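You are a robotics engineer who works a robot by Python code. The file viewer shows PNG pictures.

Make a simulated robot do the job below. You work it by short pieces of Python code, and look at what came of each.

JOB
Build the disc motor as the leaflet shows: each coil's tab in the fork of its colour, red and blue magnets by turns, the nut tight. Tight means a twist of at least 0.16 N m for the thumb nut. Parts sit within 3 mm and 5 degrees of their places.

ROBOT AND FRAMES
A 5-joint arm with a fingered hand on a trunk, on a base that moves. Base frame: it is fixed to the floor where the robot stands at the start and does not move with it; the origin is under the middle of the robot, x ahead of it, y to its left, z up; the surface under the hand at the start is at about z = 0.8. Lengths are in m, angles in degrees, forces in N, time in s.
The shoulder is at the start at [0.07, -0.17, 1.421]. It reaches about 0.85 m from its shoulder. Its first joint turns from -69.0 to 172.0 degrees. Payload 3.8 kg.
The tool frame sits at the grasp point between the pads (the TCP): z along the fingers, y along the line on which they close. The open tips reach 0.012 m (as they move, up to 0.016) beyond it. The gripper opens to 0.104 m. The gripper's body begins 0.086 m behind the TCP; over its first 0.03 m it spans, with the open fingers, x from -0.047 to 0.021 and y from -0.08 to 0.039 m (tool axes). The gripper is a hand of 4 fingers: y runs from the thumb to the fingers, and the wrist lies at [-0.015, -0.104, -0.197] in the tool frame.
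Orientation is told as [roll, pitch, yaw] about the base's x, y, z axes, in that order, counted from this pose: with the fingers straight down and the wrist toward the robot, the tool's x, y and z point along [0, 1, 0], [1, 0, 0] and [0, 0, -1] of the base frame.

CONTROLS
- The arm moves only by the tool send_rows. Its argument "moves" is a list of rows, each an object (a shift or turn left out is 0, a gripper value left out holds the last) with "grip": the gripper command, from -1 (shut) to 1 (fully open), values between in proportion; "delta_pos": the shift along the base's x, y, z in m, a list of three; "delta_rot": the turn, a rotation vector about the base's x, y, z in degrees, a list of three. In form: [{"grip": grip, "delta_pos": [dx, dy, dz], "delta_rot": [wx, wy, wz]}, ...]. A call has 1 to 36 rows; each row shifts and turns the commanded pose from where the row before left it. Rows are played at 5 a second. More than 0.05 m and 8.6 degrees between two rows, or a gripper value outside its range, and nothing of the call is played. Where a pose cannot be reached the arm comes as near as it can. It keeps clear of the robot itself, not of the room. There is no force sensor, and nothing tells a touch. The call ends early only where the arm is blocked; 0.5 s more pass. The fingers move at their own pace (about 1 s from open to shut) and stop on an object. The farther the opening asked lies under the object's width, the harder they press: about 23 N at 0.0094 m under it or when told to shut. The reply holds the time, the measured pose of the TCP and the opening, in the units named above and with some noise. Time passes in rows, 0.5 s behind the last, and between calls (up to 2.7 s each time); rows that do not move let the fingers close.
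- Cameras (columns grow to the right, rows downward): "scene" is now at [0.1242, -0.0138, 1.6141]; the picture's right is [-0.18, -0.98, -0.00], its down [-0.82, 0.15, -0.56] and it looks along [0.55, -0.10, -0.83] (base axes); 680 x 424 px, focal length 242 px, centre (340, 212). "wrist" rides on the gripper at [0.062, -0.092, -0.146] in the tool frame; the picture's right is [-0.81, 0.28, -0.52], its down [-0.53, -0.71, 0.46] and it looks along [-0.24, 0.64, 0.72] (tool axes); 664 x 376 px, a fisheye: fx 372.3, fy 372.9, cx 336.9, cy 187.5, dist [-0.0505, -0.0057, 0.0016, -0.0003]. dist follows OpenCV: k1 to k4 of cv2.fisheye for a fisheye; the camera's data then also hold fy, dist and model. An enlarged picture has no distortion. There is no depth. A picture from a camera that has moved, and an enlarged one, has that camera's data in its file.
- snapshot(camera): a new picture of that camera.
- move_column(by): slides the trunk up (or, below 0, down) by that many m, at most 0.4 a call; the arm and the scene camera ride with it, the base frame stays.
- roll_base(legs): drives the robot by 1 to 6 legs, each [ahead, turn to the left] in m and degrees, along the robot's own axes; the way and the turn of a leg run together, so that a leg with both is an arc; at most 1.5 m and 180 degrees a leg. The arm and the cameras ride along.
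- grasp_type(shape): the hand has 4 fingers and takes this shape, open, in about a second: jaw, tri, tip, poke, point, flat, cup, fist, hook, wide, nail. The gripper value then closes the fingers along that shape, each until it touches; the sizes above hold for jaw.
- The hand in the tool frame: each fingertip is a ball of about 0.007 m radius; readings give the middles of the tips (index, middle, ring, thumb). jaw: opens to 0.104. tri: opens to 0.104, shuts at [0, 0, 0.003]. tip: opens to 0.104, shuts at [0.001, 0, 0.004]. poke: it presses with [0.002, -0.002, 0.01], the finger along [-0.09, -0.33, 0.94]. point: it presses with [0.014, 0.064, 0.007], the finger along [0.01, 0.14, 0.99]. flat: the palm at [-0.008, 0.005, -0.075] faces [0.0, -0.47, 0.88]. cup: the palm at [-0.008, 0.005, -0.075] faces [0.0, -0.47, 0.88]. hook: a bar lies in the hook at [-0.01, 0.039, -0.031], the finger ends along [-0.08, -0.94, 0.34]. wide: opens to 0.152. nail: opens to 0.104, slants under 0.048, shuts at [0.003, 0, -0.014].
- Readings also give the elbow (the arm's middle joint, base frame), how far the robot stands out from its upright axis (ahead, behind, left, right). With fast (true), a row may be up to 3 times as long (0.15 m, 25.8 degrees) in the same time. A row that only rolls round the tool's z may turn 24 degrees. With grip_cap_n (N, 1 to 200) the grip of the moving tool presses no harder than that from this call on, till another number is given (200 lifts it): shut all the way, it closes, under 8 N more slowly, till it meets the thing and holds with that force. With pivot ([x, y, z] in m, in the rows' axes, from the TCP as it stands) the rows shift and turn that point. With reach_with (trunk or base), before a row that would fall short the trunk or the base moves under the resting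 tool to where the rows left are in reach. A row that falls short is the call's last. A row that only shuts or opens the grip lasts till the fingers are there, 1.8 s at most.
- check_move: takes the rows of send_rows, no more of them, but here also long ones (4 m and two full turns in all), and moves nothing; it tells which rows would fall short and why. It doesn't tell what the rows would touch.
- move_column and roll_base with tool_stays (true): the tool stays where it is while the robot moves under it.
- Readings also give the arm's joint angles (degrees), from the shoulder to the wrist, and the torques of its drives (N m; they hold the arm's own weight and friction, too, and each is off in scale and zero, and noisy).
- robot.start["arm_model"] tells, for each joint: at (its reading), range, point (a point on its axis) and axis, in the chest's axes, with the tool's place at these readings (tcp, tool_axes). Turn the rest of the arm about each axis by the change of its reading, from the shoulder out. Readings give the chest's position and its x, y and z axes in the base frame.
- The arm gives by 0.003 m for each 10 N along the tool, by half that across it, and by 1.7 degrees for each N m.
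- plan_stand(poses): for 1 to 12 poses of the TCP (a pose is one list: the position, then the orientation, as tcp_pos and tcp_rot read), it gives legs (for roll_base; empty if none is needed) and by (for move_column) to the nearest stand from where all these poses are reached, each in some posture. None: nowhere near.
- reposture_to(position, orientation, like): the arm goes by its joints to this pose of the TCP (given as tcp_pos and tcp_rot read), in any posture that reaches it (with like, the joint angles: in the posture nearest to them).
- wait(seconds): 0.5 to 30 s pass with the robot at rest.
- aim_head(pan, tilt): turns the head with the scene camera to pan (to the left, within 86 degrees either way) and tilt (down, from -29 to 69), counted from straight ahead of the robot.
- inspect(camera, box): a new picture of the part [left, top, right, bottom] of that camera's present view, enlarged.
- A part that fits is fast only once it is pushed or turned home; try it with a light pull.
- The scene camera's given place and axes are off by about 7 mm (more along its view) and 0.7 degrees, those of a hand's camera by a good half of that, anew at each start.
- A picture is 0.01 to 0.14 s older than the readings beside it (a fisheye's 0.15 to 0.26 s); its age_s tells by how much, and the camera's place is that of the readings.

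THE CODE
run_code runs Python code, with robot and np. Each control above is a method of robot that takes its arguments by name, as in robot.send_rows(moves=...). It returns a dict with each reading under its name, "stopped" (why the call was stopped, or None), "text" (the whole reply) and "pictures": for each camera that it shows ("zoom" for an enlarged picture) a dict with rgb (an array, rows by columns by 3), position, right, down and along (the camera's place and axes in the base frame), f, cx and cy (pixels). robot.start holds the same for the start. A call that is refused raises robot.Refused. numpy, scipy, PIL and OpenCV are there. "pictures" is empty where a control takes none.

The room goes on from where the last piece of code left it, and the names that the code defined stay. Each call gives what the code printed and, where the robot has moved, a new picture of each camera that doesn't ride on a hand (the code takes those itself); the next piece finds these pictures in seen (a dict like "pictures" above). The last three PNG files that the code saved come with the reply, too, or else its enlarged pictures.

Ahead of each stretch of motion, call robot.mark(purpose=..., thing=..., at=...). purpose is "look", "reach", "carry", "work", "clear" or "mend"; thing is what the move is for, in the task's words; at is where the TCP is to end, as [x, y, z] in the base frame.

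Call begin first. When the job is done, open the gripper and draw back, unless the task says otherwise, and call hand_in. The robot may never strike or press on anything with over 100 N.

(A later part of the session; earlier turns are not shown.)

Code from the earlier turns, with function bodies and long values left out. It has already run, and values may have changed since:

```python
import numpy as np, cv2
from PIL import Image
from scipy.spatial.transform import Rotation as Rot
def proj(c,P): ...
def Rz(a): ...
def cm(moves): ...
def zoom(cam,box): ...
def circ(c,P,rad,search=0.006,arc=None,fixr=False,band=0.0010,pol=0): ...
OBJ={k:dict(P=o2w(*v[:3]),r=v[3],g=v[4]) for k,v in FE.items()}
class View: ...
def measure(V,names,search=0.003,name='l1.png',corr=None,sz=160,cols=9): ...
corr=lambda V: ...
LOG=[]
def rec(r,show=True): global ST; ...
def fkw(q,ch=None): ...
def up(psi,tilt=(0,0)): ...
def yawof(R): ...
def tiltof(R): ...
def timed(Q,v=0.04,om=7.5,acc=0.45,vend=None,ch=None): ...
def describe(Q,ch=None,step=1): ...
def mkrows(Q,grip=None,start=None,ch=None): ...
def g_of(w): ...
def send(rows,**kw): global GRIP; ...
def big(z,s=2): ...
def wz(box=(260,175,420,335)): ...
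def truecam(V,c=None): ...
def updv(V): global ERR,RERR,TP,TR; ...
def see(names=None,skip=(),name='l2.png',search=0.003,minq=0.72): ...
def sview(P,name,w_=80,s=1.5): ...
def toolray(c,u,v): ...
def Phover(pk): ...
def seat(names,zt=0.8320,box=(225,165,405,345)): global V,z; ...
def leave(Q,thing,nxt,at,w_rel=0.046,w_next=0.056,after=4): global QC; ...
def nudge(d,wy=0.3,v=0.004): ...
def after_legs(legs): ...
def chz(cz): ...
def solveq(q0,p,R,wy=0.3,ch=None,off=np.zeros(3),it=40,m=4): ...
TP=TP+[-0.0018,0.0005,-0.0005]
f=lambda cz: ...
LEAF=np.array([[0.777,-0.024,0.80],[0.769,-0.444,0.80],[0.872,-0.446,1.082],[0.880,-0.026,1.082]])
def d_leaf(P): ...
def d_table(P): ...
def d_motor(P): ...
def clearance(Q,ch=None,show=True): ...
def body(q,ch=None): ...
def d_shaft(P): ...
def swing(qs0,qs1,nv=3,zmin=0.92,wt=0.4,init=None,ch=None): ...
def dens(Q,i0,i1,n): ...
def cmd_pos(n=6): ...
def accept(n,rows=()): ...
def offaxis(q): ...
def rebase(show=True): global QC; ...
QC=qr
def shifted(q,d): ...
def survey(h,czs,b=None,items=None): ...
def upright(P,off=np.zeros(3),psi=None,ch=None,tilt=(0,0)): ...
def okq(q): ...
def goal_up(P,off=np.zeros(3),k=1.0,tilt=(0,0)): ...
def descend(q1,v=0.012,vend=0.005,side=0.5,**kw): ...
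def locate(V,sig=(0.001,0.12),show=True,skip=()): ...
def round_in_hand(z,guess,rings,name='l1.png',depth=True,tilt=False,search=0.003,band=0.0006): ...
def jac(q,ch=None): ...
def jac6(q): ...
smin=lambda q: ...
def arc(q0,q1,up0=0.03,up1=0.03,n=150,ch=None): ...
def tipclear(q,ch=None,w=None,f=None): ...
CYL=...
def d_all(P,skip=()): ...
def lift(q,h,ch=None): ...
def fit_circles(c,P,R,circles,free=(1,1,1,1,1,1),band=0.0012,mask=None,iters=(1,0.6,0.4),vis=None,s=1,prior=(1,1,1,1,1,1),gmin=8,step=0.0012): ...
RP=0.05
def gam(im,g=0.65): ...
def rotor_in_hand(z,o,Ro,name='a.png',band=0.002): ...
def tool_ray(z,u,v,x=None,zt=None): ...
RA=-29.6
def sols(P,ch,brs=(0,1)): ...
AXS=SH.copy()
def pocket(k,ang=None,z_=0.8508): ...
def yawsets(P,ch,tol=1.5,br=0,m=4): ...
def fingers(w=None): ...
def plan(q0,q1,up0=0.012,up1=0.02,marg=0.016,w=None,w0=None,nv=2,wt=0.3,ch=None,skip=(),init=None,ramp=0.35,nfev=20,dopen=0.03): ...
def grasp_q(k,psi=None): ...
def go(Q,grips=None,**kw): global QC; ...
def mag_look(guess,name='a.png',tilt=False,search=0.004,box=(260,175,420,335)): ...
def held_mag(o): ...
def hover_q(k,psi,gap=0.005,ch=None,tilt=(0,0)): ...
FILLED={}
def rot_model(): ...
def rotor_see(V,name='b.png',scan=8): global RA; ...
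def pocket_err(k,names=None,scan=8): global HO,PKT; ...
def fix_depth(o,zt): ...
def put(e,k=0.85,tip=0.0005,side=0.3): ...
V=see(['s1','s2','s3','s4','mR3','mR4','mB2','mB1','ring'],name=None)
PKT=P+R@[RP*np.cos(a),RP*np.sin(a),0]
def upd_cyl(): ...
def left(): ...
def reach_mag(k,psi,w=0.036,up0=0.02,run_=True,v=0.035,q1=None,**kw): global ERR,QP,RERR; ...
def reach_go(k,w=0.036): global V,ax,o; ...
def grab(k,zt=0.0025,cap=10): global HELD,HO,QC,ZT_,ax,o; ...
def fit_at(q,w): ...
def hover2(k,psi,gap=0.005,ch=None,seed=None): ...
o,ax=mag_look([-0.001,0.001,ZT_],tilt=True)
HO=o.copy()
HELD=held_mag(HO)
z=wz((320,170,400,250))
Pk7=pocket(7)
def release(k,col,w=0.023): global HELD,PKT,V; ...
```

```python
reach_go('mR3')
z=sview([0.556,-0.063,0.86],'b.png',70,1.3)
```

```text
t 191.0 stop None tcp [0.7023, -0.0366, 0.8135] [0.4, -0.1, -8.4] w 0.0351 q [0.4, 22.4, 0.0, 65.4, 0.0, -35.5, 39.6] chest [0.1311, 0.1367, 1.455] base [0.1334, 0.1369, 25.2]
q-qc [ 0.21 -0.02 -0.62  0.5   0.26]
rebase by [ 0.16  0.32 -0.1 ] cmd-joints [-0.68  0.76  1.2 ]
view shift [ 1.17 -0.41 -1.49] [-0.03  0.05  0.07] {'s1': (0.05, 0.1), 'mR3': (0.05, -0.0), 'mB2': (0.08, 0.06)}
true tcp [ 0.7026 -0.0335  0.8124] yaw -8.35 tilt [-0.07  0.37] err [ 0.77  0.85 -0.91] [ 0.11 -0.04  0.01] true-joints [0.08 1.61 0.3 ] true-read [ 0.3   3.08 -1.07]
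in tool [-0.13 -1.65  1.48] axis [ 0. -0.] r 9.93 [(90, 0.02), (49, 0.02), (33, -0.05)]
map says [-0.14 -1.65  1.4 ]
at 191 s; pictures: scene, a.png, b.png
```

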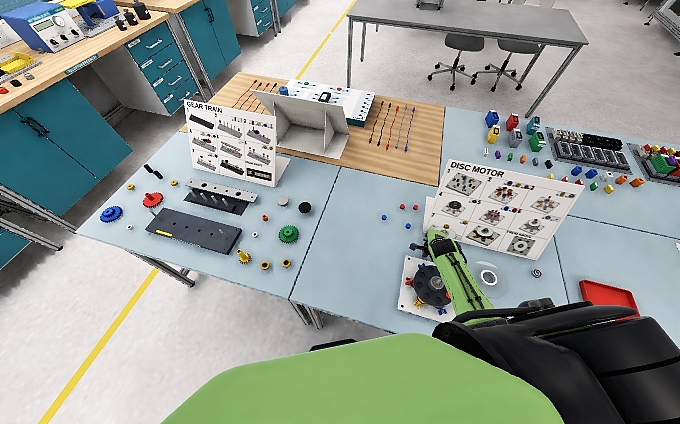

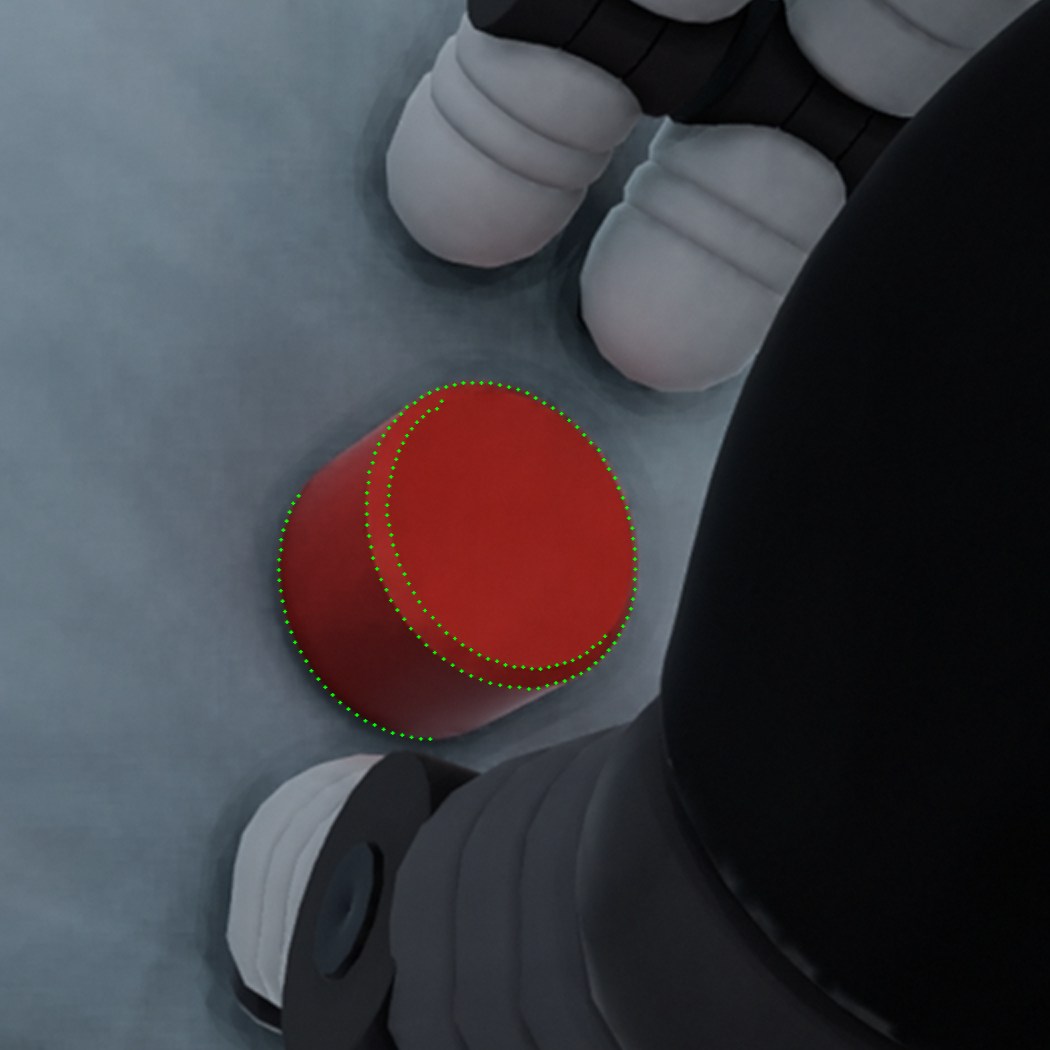

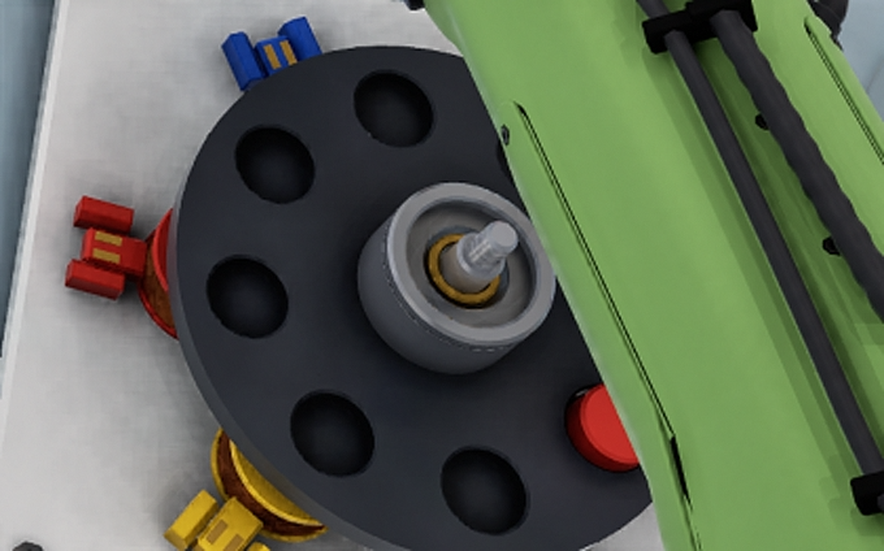

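```python
def grab(k,zt=0.003,cap=10):
    global HO,HELD,QC,o,ax,ZT_
    dz=zt-o[2]
    if abs(dz)>0.0006:
        q=solveq(QC,fkw(QC)[0]+[0,0,dz],fkw(QC)[1])[0]; rows=mkrows([QC,q])+[{'grip':-1}]; send(rows,grip_cap_n=cap); QC=q; rebase()
    else: send([{'grip':-1}],grip_cap_n=cap)
    V=see(['s1','s2','s3','s4']+[m for m in left() if m!=k],name=None); ZT_=TP[2]-0.811
    o,ax=mag_look([-0.001,0.0005,ZT_],tilt=True); print('depth by the map %.2f'%(ZT_*1e3),ST['fingertips']); HO=o.copy(); HELD=held_mag(HO); CYL.pop(k)
grab('mR3')
RPOS=np.r_[AXS[:2],0.8508]; RLEAN=np.array([-1.,-3.6])
def rotR(ang=None,lean=None):
    l=np.radians(RLEAN if lean is None else lean); return Rot.from_rotvec([-l[1],l[0],0]).as_matrix()@Rz(RA if ang is None else ang)
def rotor_see(V,name='b.png',scan=8,quiet=False):
    global RA,RPOS,RLEAN
    c0=truecam(V); t=np.linspace(0,2*np.pi,40); P0=np.r_[AXS[:2],0.8508]; X=P0+0.072*np.stack([np.cos(t),np.sin(t),0*t],1); uv=proj(c0,X); lo=np.maximum(uv.min(0),0); hi=np.minimum(uv.max(0),[664,376] if V.cam=='wrist' else [680,424])
    z=zoom(V.cam,(int(lo[0]),int(lo[1]),int(hi[0])+1 if hi[0]<663 else int(hi[0]),int(hi[1]))); c=truecam(V,z); M=rot_model(); best=None
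    for lean,Pq in ((RLEAN,RPOS),(np.zeros(2),P0)):
        for da in np.arange(-scan,scan+0.1,2.0):
            P,R,info=fit_circles(c,Pq,rotR(RA+da,lean),M,band=0.0015,iters=(1,0.6,0.35),prior=(0.001,0.001,0.001,0.03,0.03,1)); n=sum(i[0] for i in info)
            if best is None or n>best[0]: best=(n,P,R)
    vis=gam(big(z,1.5)); P,R,info=fit_circles(c,best[1],best[2],M,band=0.0009,iters=(1,0.6,0.5),vis=vis,s=1.5,prior=(0.002,0.002,0.001,0.015,0.015,1))
    if name: Image.fromarray(vis).save(name)
    RA=np.degrees(np.arctan2(R[1,0],R[0,0])); RPOS=P; RLEAN=np.degrees(R[:2,2]); print('rotor off',((P-P0)*1e3).round(2),'lean',RLEAN.round(2),'angle %.2f'%RA,[i[0] for i in info]); return P,R
def scene_rotor(**kw):
    VS=View('scene'); measure(VS,['s1','s2','s3','s4','ring','bR']+left(),0.004,None,corr)
    for k in list(VS.obs):
        if VS.obs[k][2]<0.75 or abs(VS.obs[k][1]-OBJ[k]['r'])>0.0005: VS.obs.pop(k)
    locate(VS); return rotor_see(VS,**kw)
scene_rotor(scan=4)
```

```text
t 192.4 stop None tcp [0.7021, -0.0353, 0.8143] [0.3, -0.1, -8.4] w 0.0102 q [0.3, 22.5, 0.0, 65.7, 0.0, -35.7, 39.7] chest [0.1312, 0.1369, 1.455] base [0.1334, 0.1369, 25.2]
rebase by [-0.08 -0.17 -0.03] cmd-joints [-1.01  1.06  1.59]
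view shift [ 0.24 -0.05 -0.49] [0.   0.03 0.07] {'s1': (0.05, 0.09), 'mR2': (0.02, 0.04), 'mB2': (0.04, 0.04)}
true tcp [ 0.7026 -0.0339  0.8139] yaw -8.41 tilt [-0.03  0.33] err [ 0.74  0.49 -0.93] [ 0.11  0.04 -0.02] true-joints [-0.27  1.55  0.66] true-read [ 0.48  1.37 -0.39]
in tool [ 0.49 -0.74  3.34] axis [ 0.25 -0.24] r 9.91 [(62, -0.01), (27, -0.02), (20, -0.01)]
depth by the map 2.91 [[0.0093, 0.0128, 0.0047], [-0.009, 0.0109, 0.0029], [-0.0241, -0.0073, -0.0565], [0.0004, -0.017, 0.0029]]
view shift [0.24 0.21 0.08] [ 0.   -0.01  0.01] {'s1': (0.07, -0.03), 's3': (0.09, 0.02), 'ring': (0.05, -0.02), 'bR': (0.03, -0.05), 'mR1': (0.06, -0.02), 'mR2': (0.05, -0.06), 'mB1': (0.07, -0.01), 'mB2': (0.07, 0.04)}
rotor off [-1.99  1.45  4.52] lean [0.21 0.09] angle -28.86 [39, 69, 44, 0, 32, 37, 37, 35, 32, 19, 2]
at 192 s; pictures: scene, a.png, b.png
```

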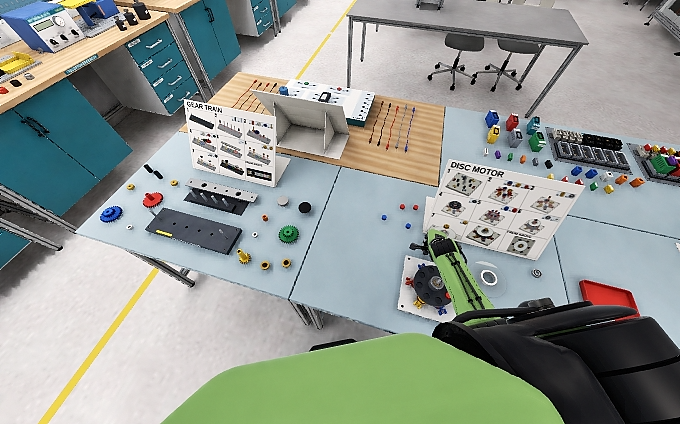

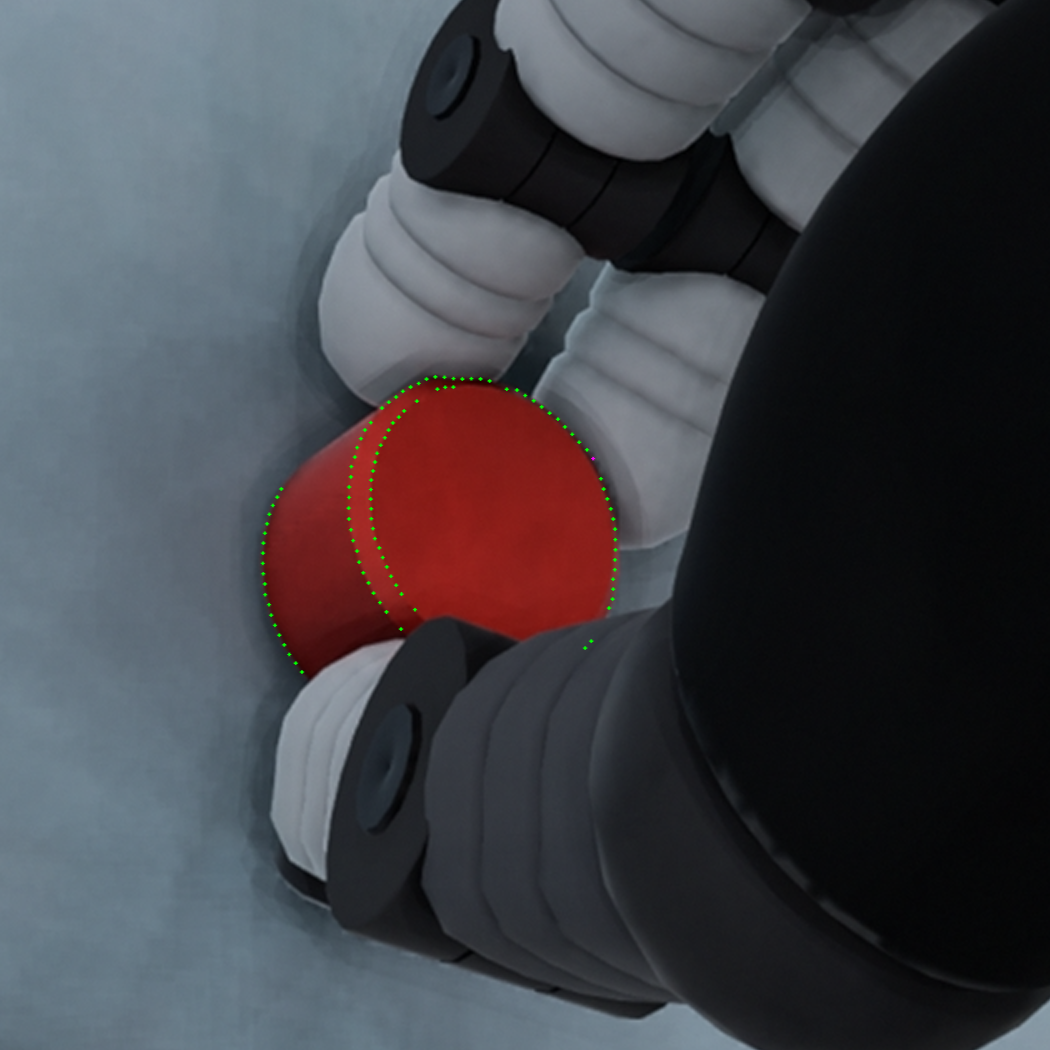

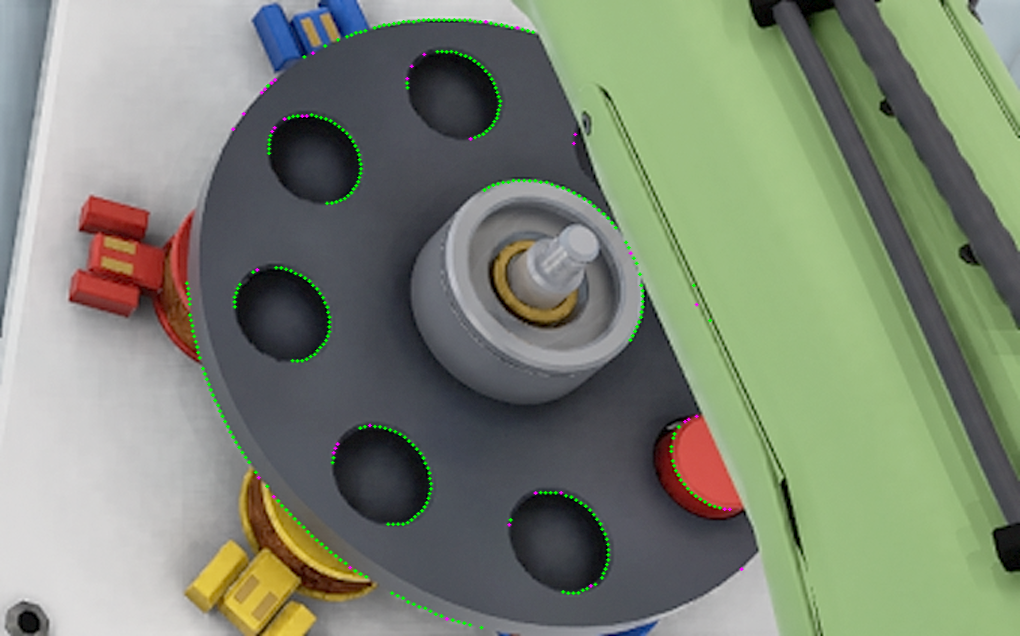

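```python
RPOS=np.r_[AXS[:2],0.8508]; RLEAN=np.zeros(2); CYL['disc'][3]=0.851; CYL['hub'][2]=0.021; REACH=0.0136
def pocket_err(k,names=None,scan=8):
    global HO,PKT,V
    V=see(names or ['s1','s2','s3','s4','ring']+left(),name=None); P,R=rotor_see(V,scan=scan); o,ax=mag_look(HO,tilt=True); HO=o.copy()
    a=np.radians(45*k); PKT=P+R@[RP*np.cos(a),RP*np.sin(a),0]; foot=TP+TR@(o-0.0131*ax); e=foot-PKT
    print('foot - pocket',(e*1e3).round(2),'lean',np.degrees((TR@ax)[:2]).round(1),'fingertips over the disc %.1f'%((TP[2]-REACH-PKT[2])*1e3)); return e,o-0.0131*ax
def put(e,k=0.85,tip=0.0004,side=0.3):
    dz=-(TP[2]-REACH-PKT[2]-tip); p,R=fkw(QC); q=QC
    for _ in range(3): q,r_=solveq(q,p+[-k*e[0],-k*e[1],dz],up(yawof(fkw(q)[1]),tiltof(R)),0.05)
    print('shift',(np.array([-k*e[0],-k*e[1],dz])*1e3).round(2),r_.round(2)); descend(q,v=0.004,vend=0.003,side=side); print(ST['joint torques'])
ERR=np.array([-0.0008,0.0012,0.0005]); RERR=np.eye(3)
q1=hover_q(2,2); print(fit_at(lift(q1,-0.007),0.022))
QQ=plan(QC,q1,up0=0.02,up1=0.015,marg=0.014,w=0.0138); QP=timed(QQ,v=0.032,vend=0.008); describe(QP,step=2)
robot.mark(purpose='carry',thing='red magnet',at=[float(x) for x in pocket(2,z_=0.865)]); go(QP)
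e,foot=pocket_err(2,scan=4)
```

```text
[39.5 45.3 49.1 54.2 62.8 27.1 34.3 38.8 44.8 54.9 14.5 12.7 12.  23.6
 23.6]
costs [np.float64(0.037), np.float64(0.038), np.float64(0.037)]
clear mm [-1 12 17 23 24 31 29 23 18 14 15 16 13  7] min inner 13.8 max tilt 1.4 body [0.059 0.07  0.042]
0 [ 0.702 -0.034  0.815] yaw -8.4 [-0.1  0.2] [ -0.  23.  66. -36.  40.]
2 [ 0.697 -0.033  0.839] yaw -8.6 [-0.5  0.1] [ -3.  24.  75. -42.  42.]
4 [ 0.654 -0.022  0.872] yaw -4.5 [-1.4 -0.1] [-13.  25.  91. -47.  42.]
6 [ 0.612 -0.019  0.882] yaw -1.3 [-0.9 -0.1] [-20.  26. 100. -48.  43.]
8 [ 0.59  -0.02   0.882] yaw 0.4 [-0.3 -0.1] [-24.  27. 103. -47.  42.]
10 [ 0.582 -0.021  0.873] yaw 1.3 [-0. -0.] [-24.  26. 102. -45.  41.]
11 [ 0.582 -0.021  0.872] yaw 1.4 [-0. -0.] [-24.  26. 101. -45.  41.]
t 195.0 stop None tcp [0.5817, -0.0207, 0.8701] [-0.1, 0.2, 1.3] w 0.0099 q [-24.1, 25.7, 0.0, 100.8, 0.0, -45.1, 41.1] chest [0.1313, 0.1368, 1.455] base [0.1334, 0.1369, 25.2]
q-qc [ 0.26 -0.12 -0.43 -0.1  -0.17]
rebase by [ 0.05  0.08 -0.26] cmd-joints [-0.38  0.76  1.49]
view shift [-0.58  0.76 -0.94] [0.02 0.07 0.01] {'s1': (0.05, 0.07), 's2': (0.01, 0.02), 'mB2': (0.02, 0.04)}
true tcp [ 0.5811 -0.0197  0.8714] yaw 1.30 tilt [ 0.4  -0.04] err [-0.7   0.88  0.04] [ 0.11  0.18 -0.01] true-joints [-1.08  1.64  1.53] true-read [-0.61  1.04  1.27]
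rotor off [-0.46  0.53  1.4 ] lean [0.07 0.08] angle -28.75 [69, 55, 28, 2, 0, 5, 35, 20, 0, 20, 23]
in tool [ 0.66 -0.14  2.48] axis [-1.32  1.37] r 9.77 [(53, 0.01), (25, -0.01), (19, -0.0)]
foot - pocket [ 0.92 -0.39  3.7 ] lean [ 1.8 -1.2] fingertips over the disc 5.7
at 195 s; pictures: scene, b.png, a.png
```

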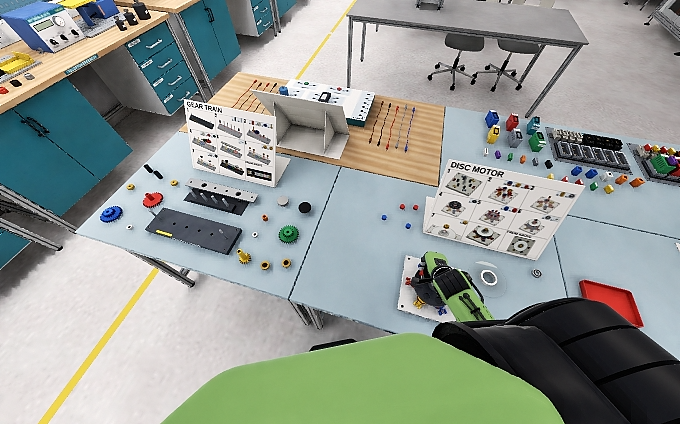

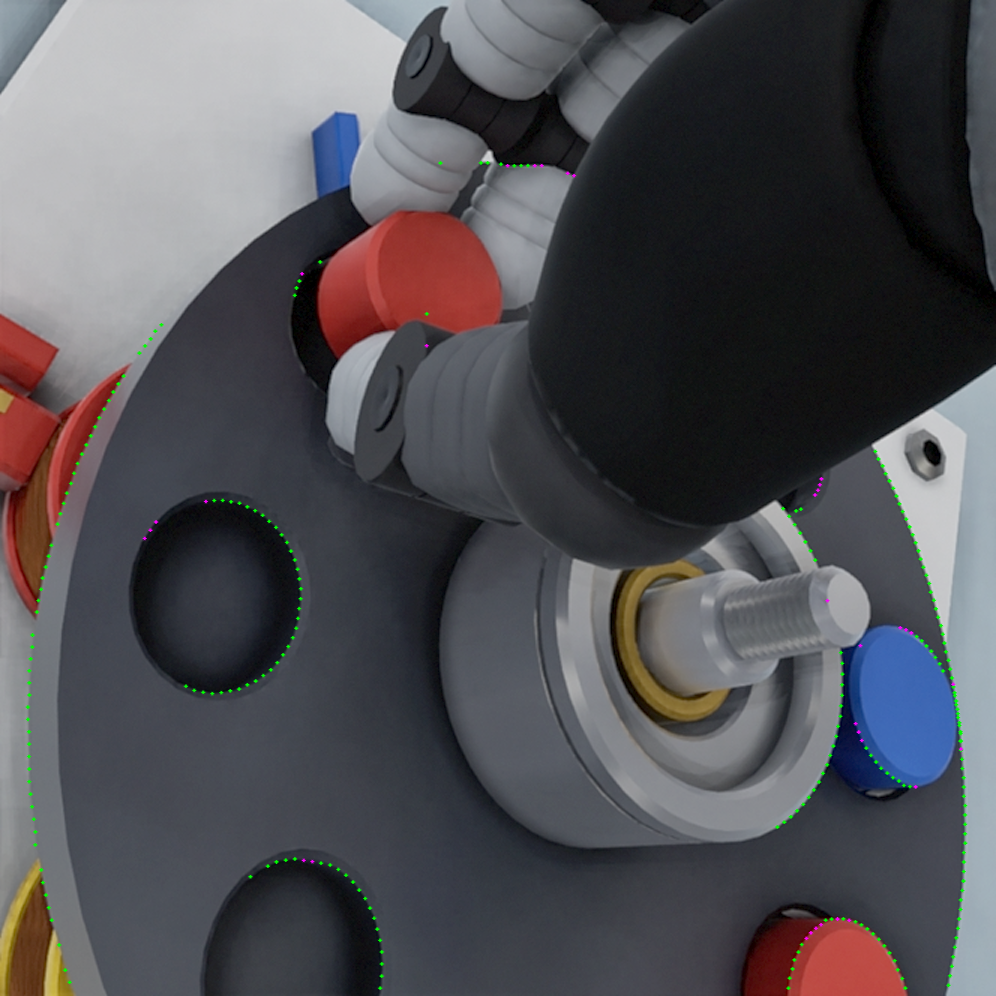

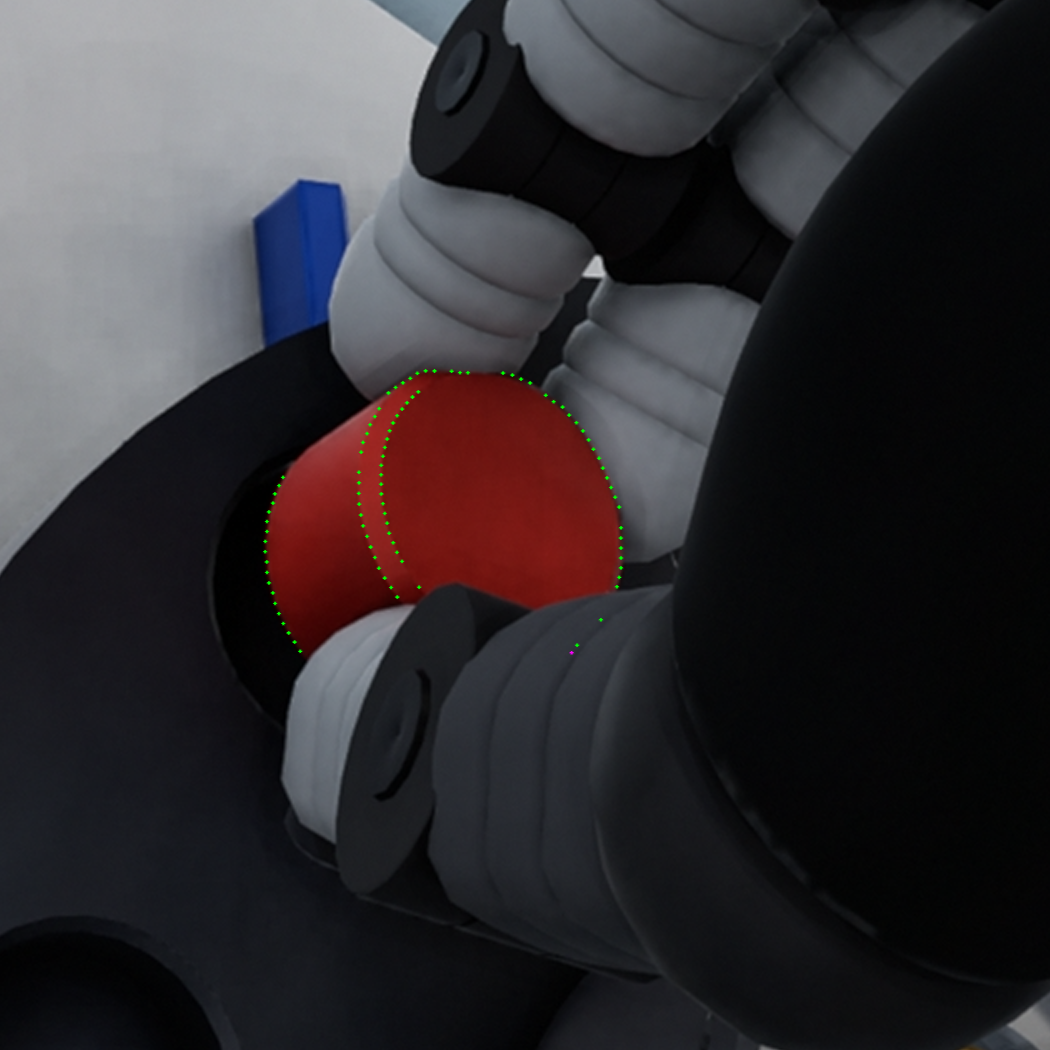

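```python
put(np.array([0.0007,-0.00015,0]),k=1,tip=-0.0002); e,foot=pocket_err(2,scan=2)
```

```text
shift [-0.7   0.15 -5.86] [-0.  0. -0. -0. -0.  0.]
t 196.3 stop None tcp [0.5814, -0.0206, 0.8654] [-0.1, 0.1, 1.8] w 0.0099 q [-23.8, 25.1, 0.0, 99.6, 0.0, -44.0, 40.2] chest [0.131, 0.1367, 1.455] base [0.1334, 0.1369, 25.2]
q-qc [ 0.15 -0.13 -0.31  0.18 -0.14]
rebase by [ 0.15  0.09 -0.01] cmd-joints [-0.23 -0.18  1.16]
[2.83, 4.31, -0.66, 4.45, 0.11, 0.57, -0.07]
view shift [ 0.45 -0.46  0.  ] [-0.04  0.05  0.01] {'s1': (0.06, 0.08), 's2': (0.03, 0.02), 'mB2': (0.07, 0.05)}
true tcp [ 0.5814 -0.0186  0.8655] yaw 1.75 tilt [ 0.18 -0.12] err [0.4  1.86 0.  ] [ 0.03 -0.02  0.02] true-joints [0.17 1.69 1.17] true-read [0.04 2.05 0.15]
rotor off [-0.3   0.76  0.86] lean [0.07 0.31] angle -28.70 [66, 57, 31, 8, 1, 6, 34, 20, 0, 14, 21]
in tool [ 0.59 -0.27  2.31] axis [-1.4   1.34] r 9.72 [(49, -0.01), (24, 0.01), (19, 0.0)]
foot - pocket [ 1.08  0.39 -1.24] lean [ 1.6 -1.2] fingertips over the disc 0.6
at 196 s; pictures: scene, b.png, a.png
```

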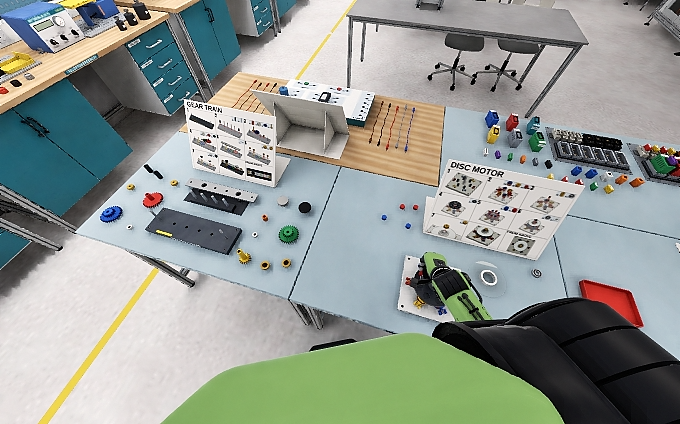

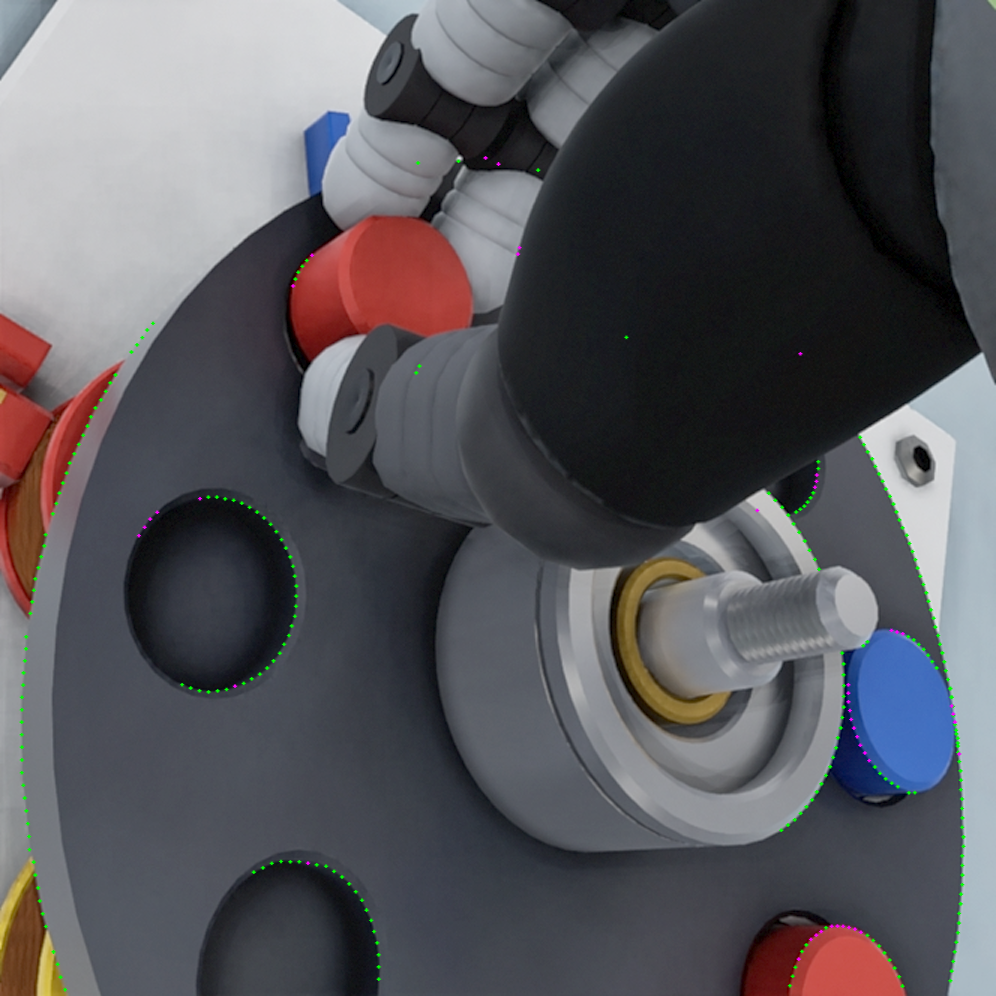

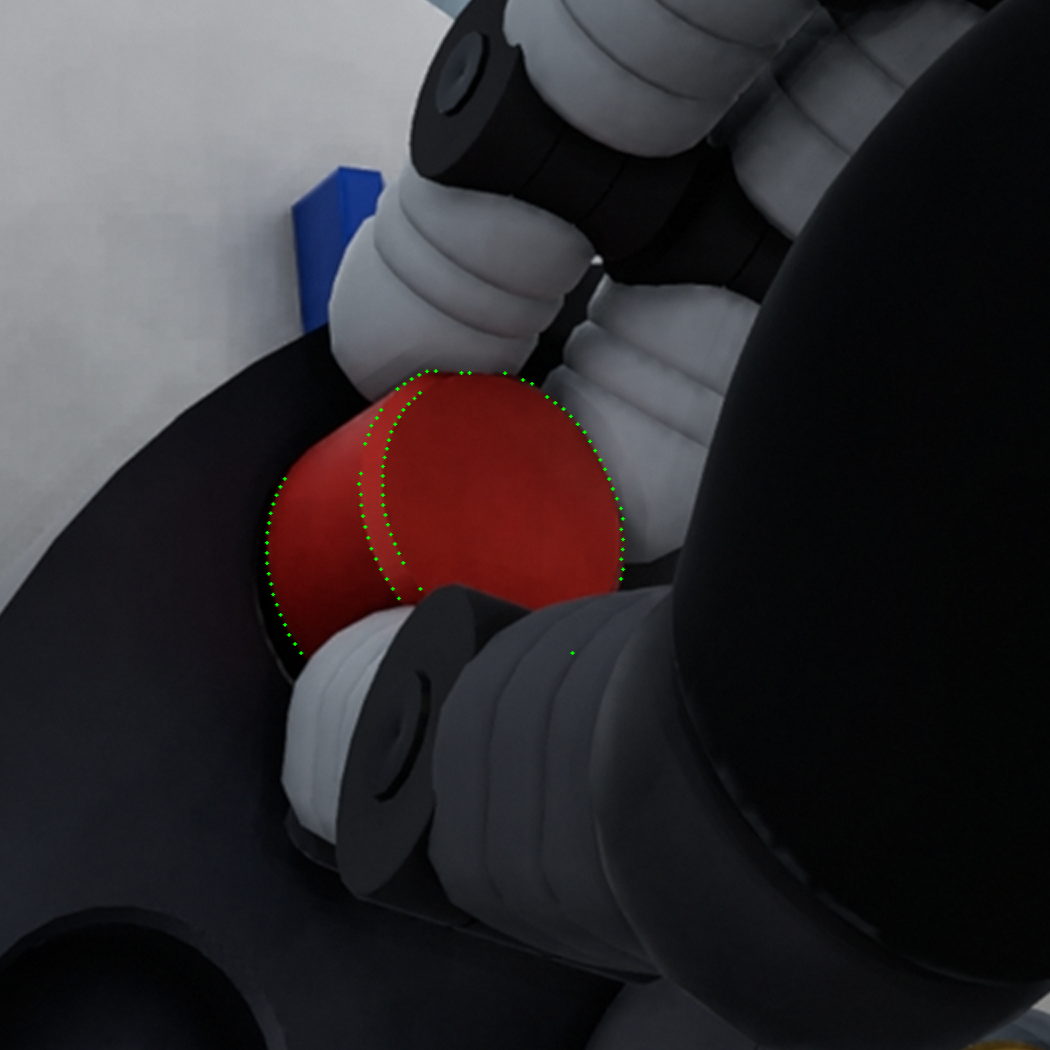

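```python
robot.mark(purpose='work',thing='red magnet',at=[float(x) for x in pocket(2,z_=0.865)])
nudge([-0.001,-0.0004,-0.0002]); rebase(); e,foot=pocket_err(2,scan=2)
if np.hypot(*e[:2])<0.0007: release(2,'red')
```

```text
nudge [-1.  -0.4 -0.2] [-0.01 -0.01 -0.06]
t 196.8 stop None tcp [0.5803, -0.0198, 0.8655] [-0.1, 0.1, 1.8] w 0.0099 q [-23.9, 25.2, 0.0, 99.7, 0.0, -43.9, 40.3] chest [0.1312, 0.1368, 1.455] base [0.1334, 0.1369, 25.2]
q-qc [ 0.21 -0.06 -0.25  0.16 -0.06]
rebase by [-0.13 -0.09  0.05] cmd-joints [-1.41 -0.43  0.48]
view shift [ 0.29 -0.21  0.09] [-0.07  0.06  0.03] {'s1': (0.04, 0.07), 's2': (0.04, 0.01), 'mB2': (0.07, 0.05)}
true tcp [ 0.5807 -0.019   0.8654] yaw 1.77 tilt [ 0.21 -0.05] err [0.69 1.82 0.08] [ 0.02  0.05 -0.02] true-joints [-0.72  1.39  0.56] true-read [ 0.43  0.82 -0.09]
rotor off [-0.43  0.67  1.09] lean [0.12 0.19] angle -28.51 [64, 57, 32, 8, 1, 7, 35, 20, 0, 13, 25]
in tool [ 0.66 -0.21  2.46] axis [-1.28  1.35] r 9.69 [(51, 0.0), (27, -0.02), (19, 0.0)]
foot - pocket [ 0.7   0.04 -1.83] lean [ 1.6 -1.2] fingertips over the disc 0.1
t 198.3 stop None tcp [0.5799, -0.0215, 0.8656] [-0.1, 0.1, 1.8] w 0.0247 q [-23.9, 25.2, 0.0, 99.6, 0.0, -43.9, 40.3] chest [0.1312, 0.1368, 1.455] base [0.1334, 0.1369, 25.2]
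view shift [-0.5  -0.16 -0.68] [-0.06  0.14 -0.  ] {'s1': (0.03, 0.08), 's2': (0.04, 0.02), 'mB2': (0.07, 0.07)}
true tcp [ 0.5801 -0.02    0.8646] yaw 1.80 tilt [ 0.29 -0.04] err [ 0.    0.8  -0.74] [0.02 0.13 0.  ] true-joints [-1.11  0.88  0.32] true-read [ 0.17  1.52 -0.99]
rotor off [-0.32  0.49  1.08] lean [0.09 0.08] angle -29.57 [70, 55, 28, 0, 0, 6, 34, 20, 0, 19, 18]
0.007 [ 0.92 -0.07  7.  ] 9.92 0.71
0.009 [-0.3   0.69  9.  ] 9.79 0.72
at 199 s; pictures: scene, b.png, a.png
```

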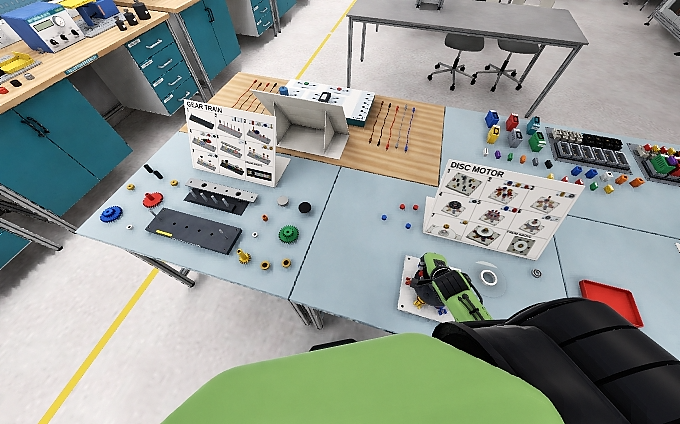

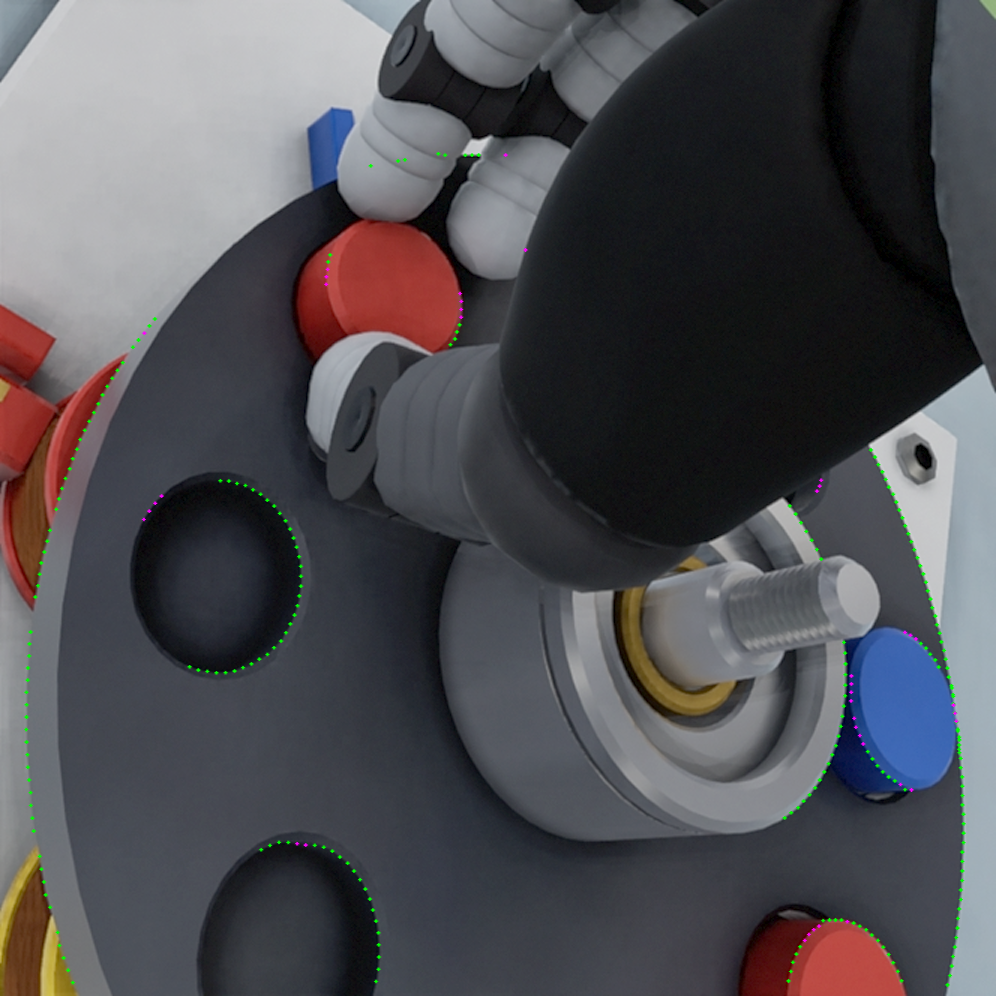

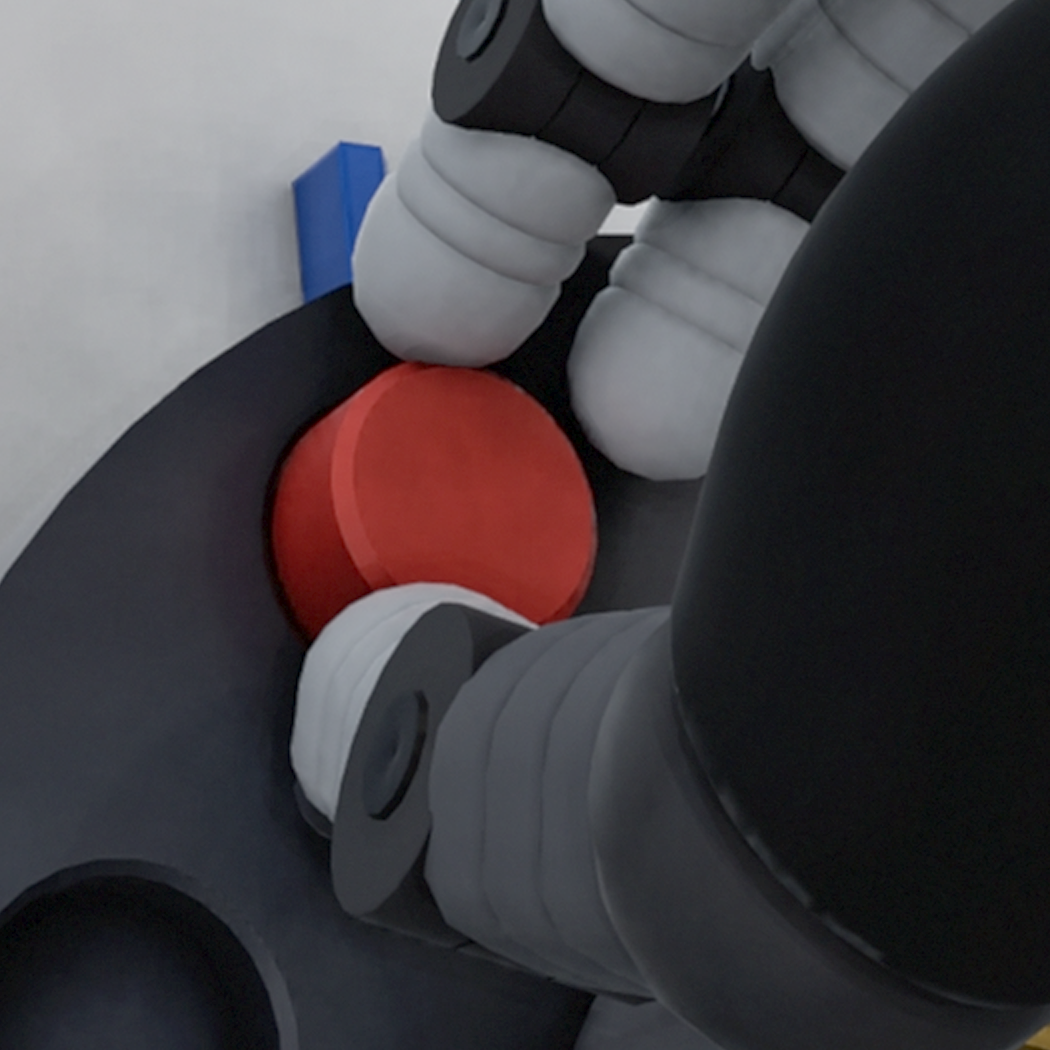

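```python
print(ST['fingertips'],ST['joint torques'])
z=sview([0.566,-0.035,0.875],'b.png',44,1.5); Image.fromarray(gam(big(z,1.7))).save('b.png')
z=wz((290,230,430,370)); Image.fromarray(gam(big(z,1.5),0.45)).save('a.png')
print('shaft top in tool',(TR.T@(np.r_[AXS[:2],0.899]-TP)*1e3).round(1))
```

```text
[[0.0098, 0.0171, 0.0032], [-0.0077, 0.0186, 0.0029], [-0.0257, -0.007, -0.0549], [0.0005, -0.0183, 0.0028]] [2.57, 4.69, -0.73, 4.44, 0.1, 0.68, -0.1]
shaft top in tool [-42.  -25.6 -34.2]
at 199 s; pictures: b.png, a.png
```

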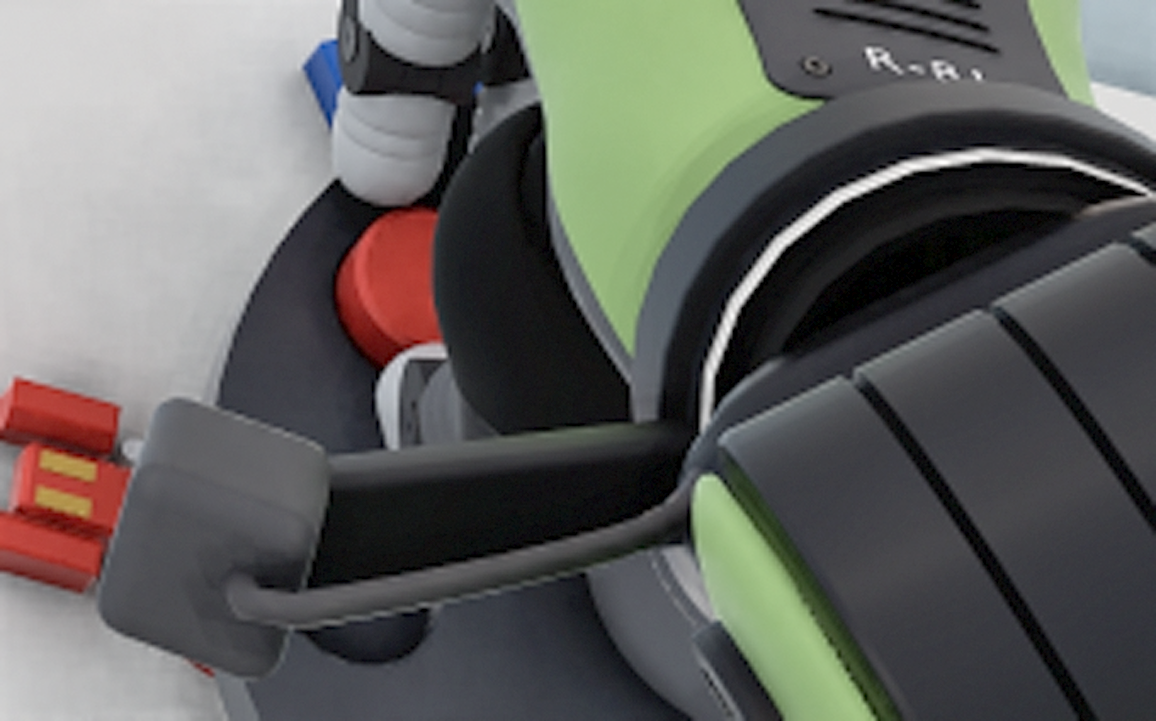

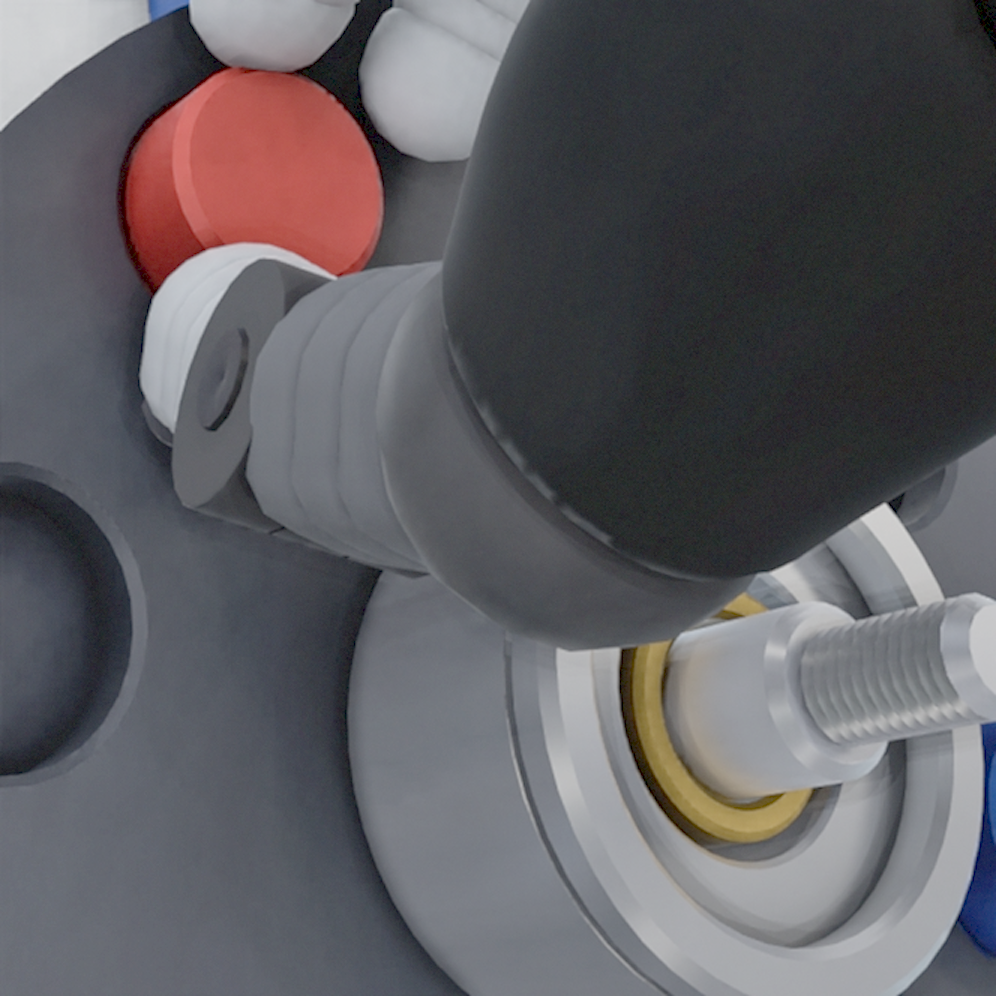

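```python
ZG=0.8141; RPOS=np.r_[AXS[:2],0.8508]
reach_mag('mB2',-2,run_=False); clearance(QP); print(cm(mkrows(QP)))
B,rr=body(QP[-1]); print(((d_leaf(B)-rr)*1e3).round(0))
```

```text
costs [np.float64(0.108), np.float64(0.108), np.float64(0.108)]
clear mm [ 3  8 13 17 29 43 49 41 34 27 19 13 10  7] min inner 10.2 max tilt 2.2 body [0.016 0.072 0.035]
0 [ 0.58  -0.021  0.865] yaw 1.8 [ 0.2 -0.1] [-24.  25. 100. -44.  40.]
2 [ 0.601 -0.01   0.883] yaw 0.7 [-0.8  0.2] [-21.  25. 102. -48.  41.]
4 [0.663 0.015 0.88 ] yaw -0.7 [-2.1  0.6] [-10.  22.  92. -48.  37.]
6 [0.724 0.029 0.858] yaw -2.1 [-1.3  0.2] [  3.  19.  75. -44.  32.]
8 [0.769 0.036 0.839] yaw -2.8 [-0.3 -0.1] [ 14.  18.  57. -38.  29.]
10 [0.788 0.038 0.823] yaw -2.7 [-0. -0.] [ 21.  17.  42. -31.  26.]
12 [0.79  0.038 0.814] yaw -2.4 [0. 0.] [ 24.  16.  37. -27.  25.]
clearance {'leaflet': (0.016, 11, 18), 'table': (0.069, 12, 23), 'motor': (0.035, 0, 23)}
every row is in reach
[659. 616. 573. 531. 491. 452. 413. 374. 379. 342. 304. 267. 230. 193.
 157. 122.  59.  38.  16.  55.  26.  42.  68.  62. 166. 143. 109.]
at 199 s; pictures: scene
```

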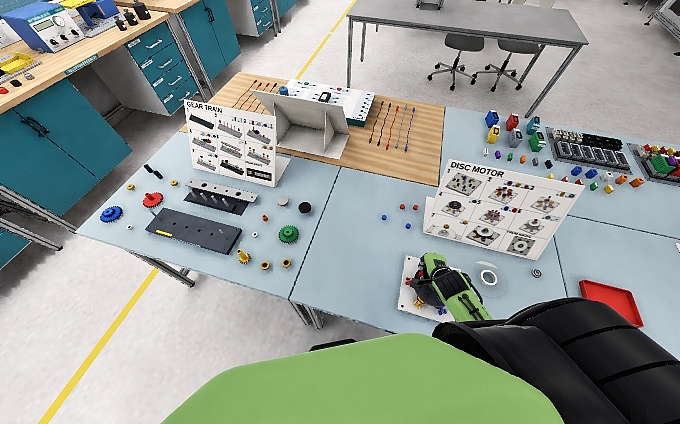

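```python
V=see(['s1','s2','s3','s4','ring']+left(),name=None); VS=View('scene'); measure(VS,['s1','s2','s3','s4','ring','bR']+left(),0.004,None,corr)
for k in list(VS.obs):
    if VS.obs[k][2]<0.75 or abs(VS.obs[k][1]-OBJ[k]['r'])>0.0005: VS.obs.pop(k)
locate(VS,show=False)
def draw_leaf(V,box,name,s=1.5):
    z=zoom(V.cam,box); c=truecam(V,z); im=big(z,s); L=np.array(LEAF)
    for i in range(4):
        for t in np.linspace(0,1,21):
            X=L[i]+(L[(i+1)%4]-L[i])*t
            if (X-c['position'])@c['along']>0.02: u,v_=proj(c,X)[0]*s; cv2.circle(im,(int(u),int(v_)),3,(255,0,0),-1)
    Image.fromarray(im).save(name)
uv=proj(truecam(VS),np.array(LEAF)); print(uv.round(0)); draw_leaf(VS,(int(uv[0,0])-35,int(uv[3,1])-8,int(uv[3,0])+40,int(uv[0,1])+10),'a.png')
uv=proj(truecam(V),np.array(LEAF)); print(uv.round(0)); draw_leaf(V,(300,0,560,200),'b.png')
```

```text
view shift [-0.5  -0.16 -0.67] [-0.06  0.15 -0.  ] {'s1': (0.03, 0.07), 's2': (0.04, 0.01), 'mB2': (0.07, 0.07)}
true tcp [ 0.5801 -0.02    0.8646] yaw 1.80 tilt [ 0.29 -0.04] err [ 0.    0.8  -0.73] [0.02 0.13 0.  ] true-joints [-1.12  0.88  0.32] true-read [ 0.17  1.52 -0.98]
[[423. 233.]
 [537. 261.]
 [596. 193.]
 [452. 165.]]
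[[367. 115.]
 [577. 300.]
 [705. 168.]
 [552. -91.]]
at 199 s; pictures: a.png, b.png
```

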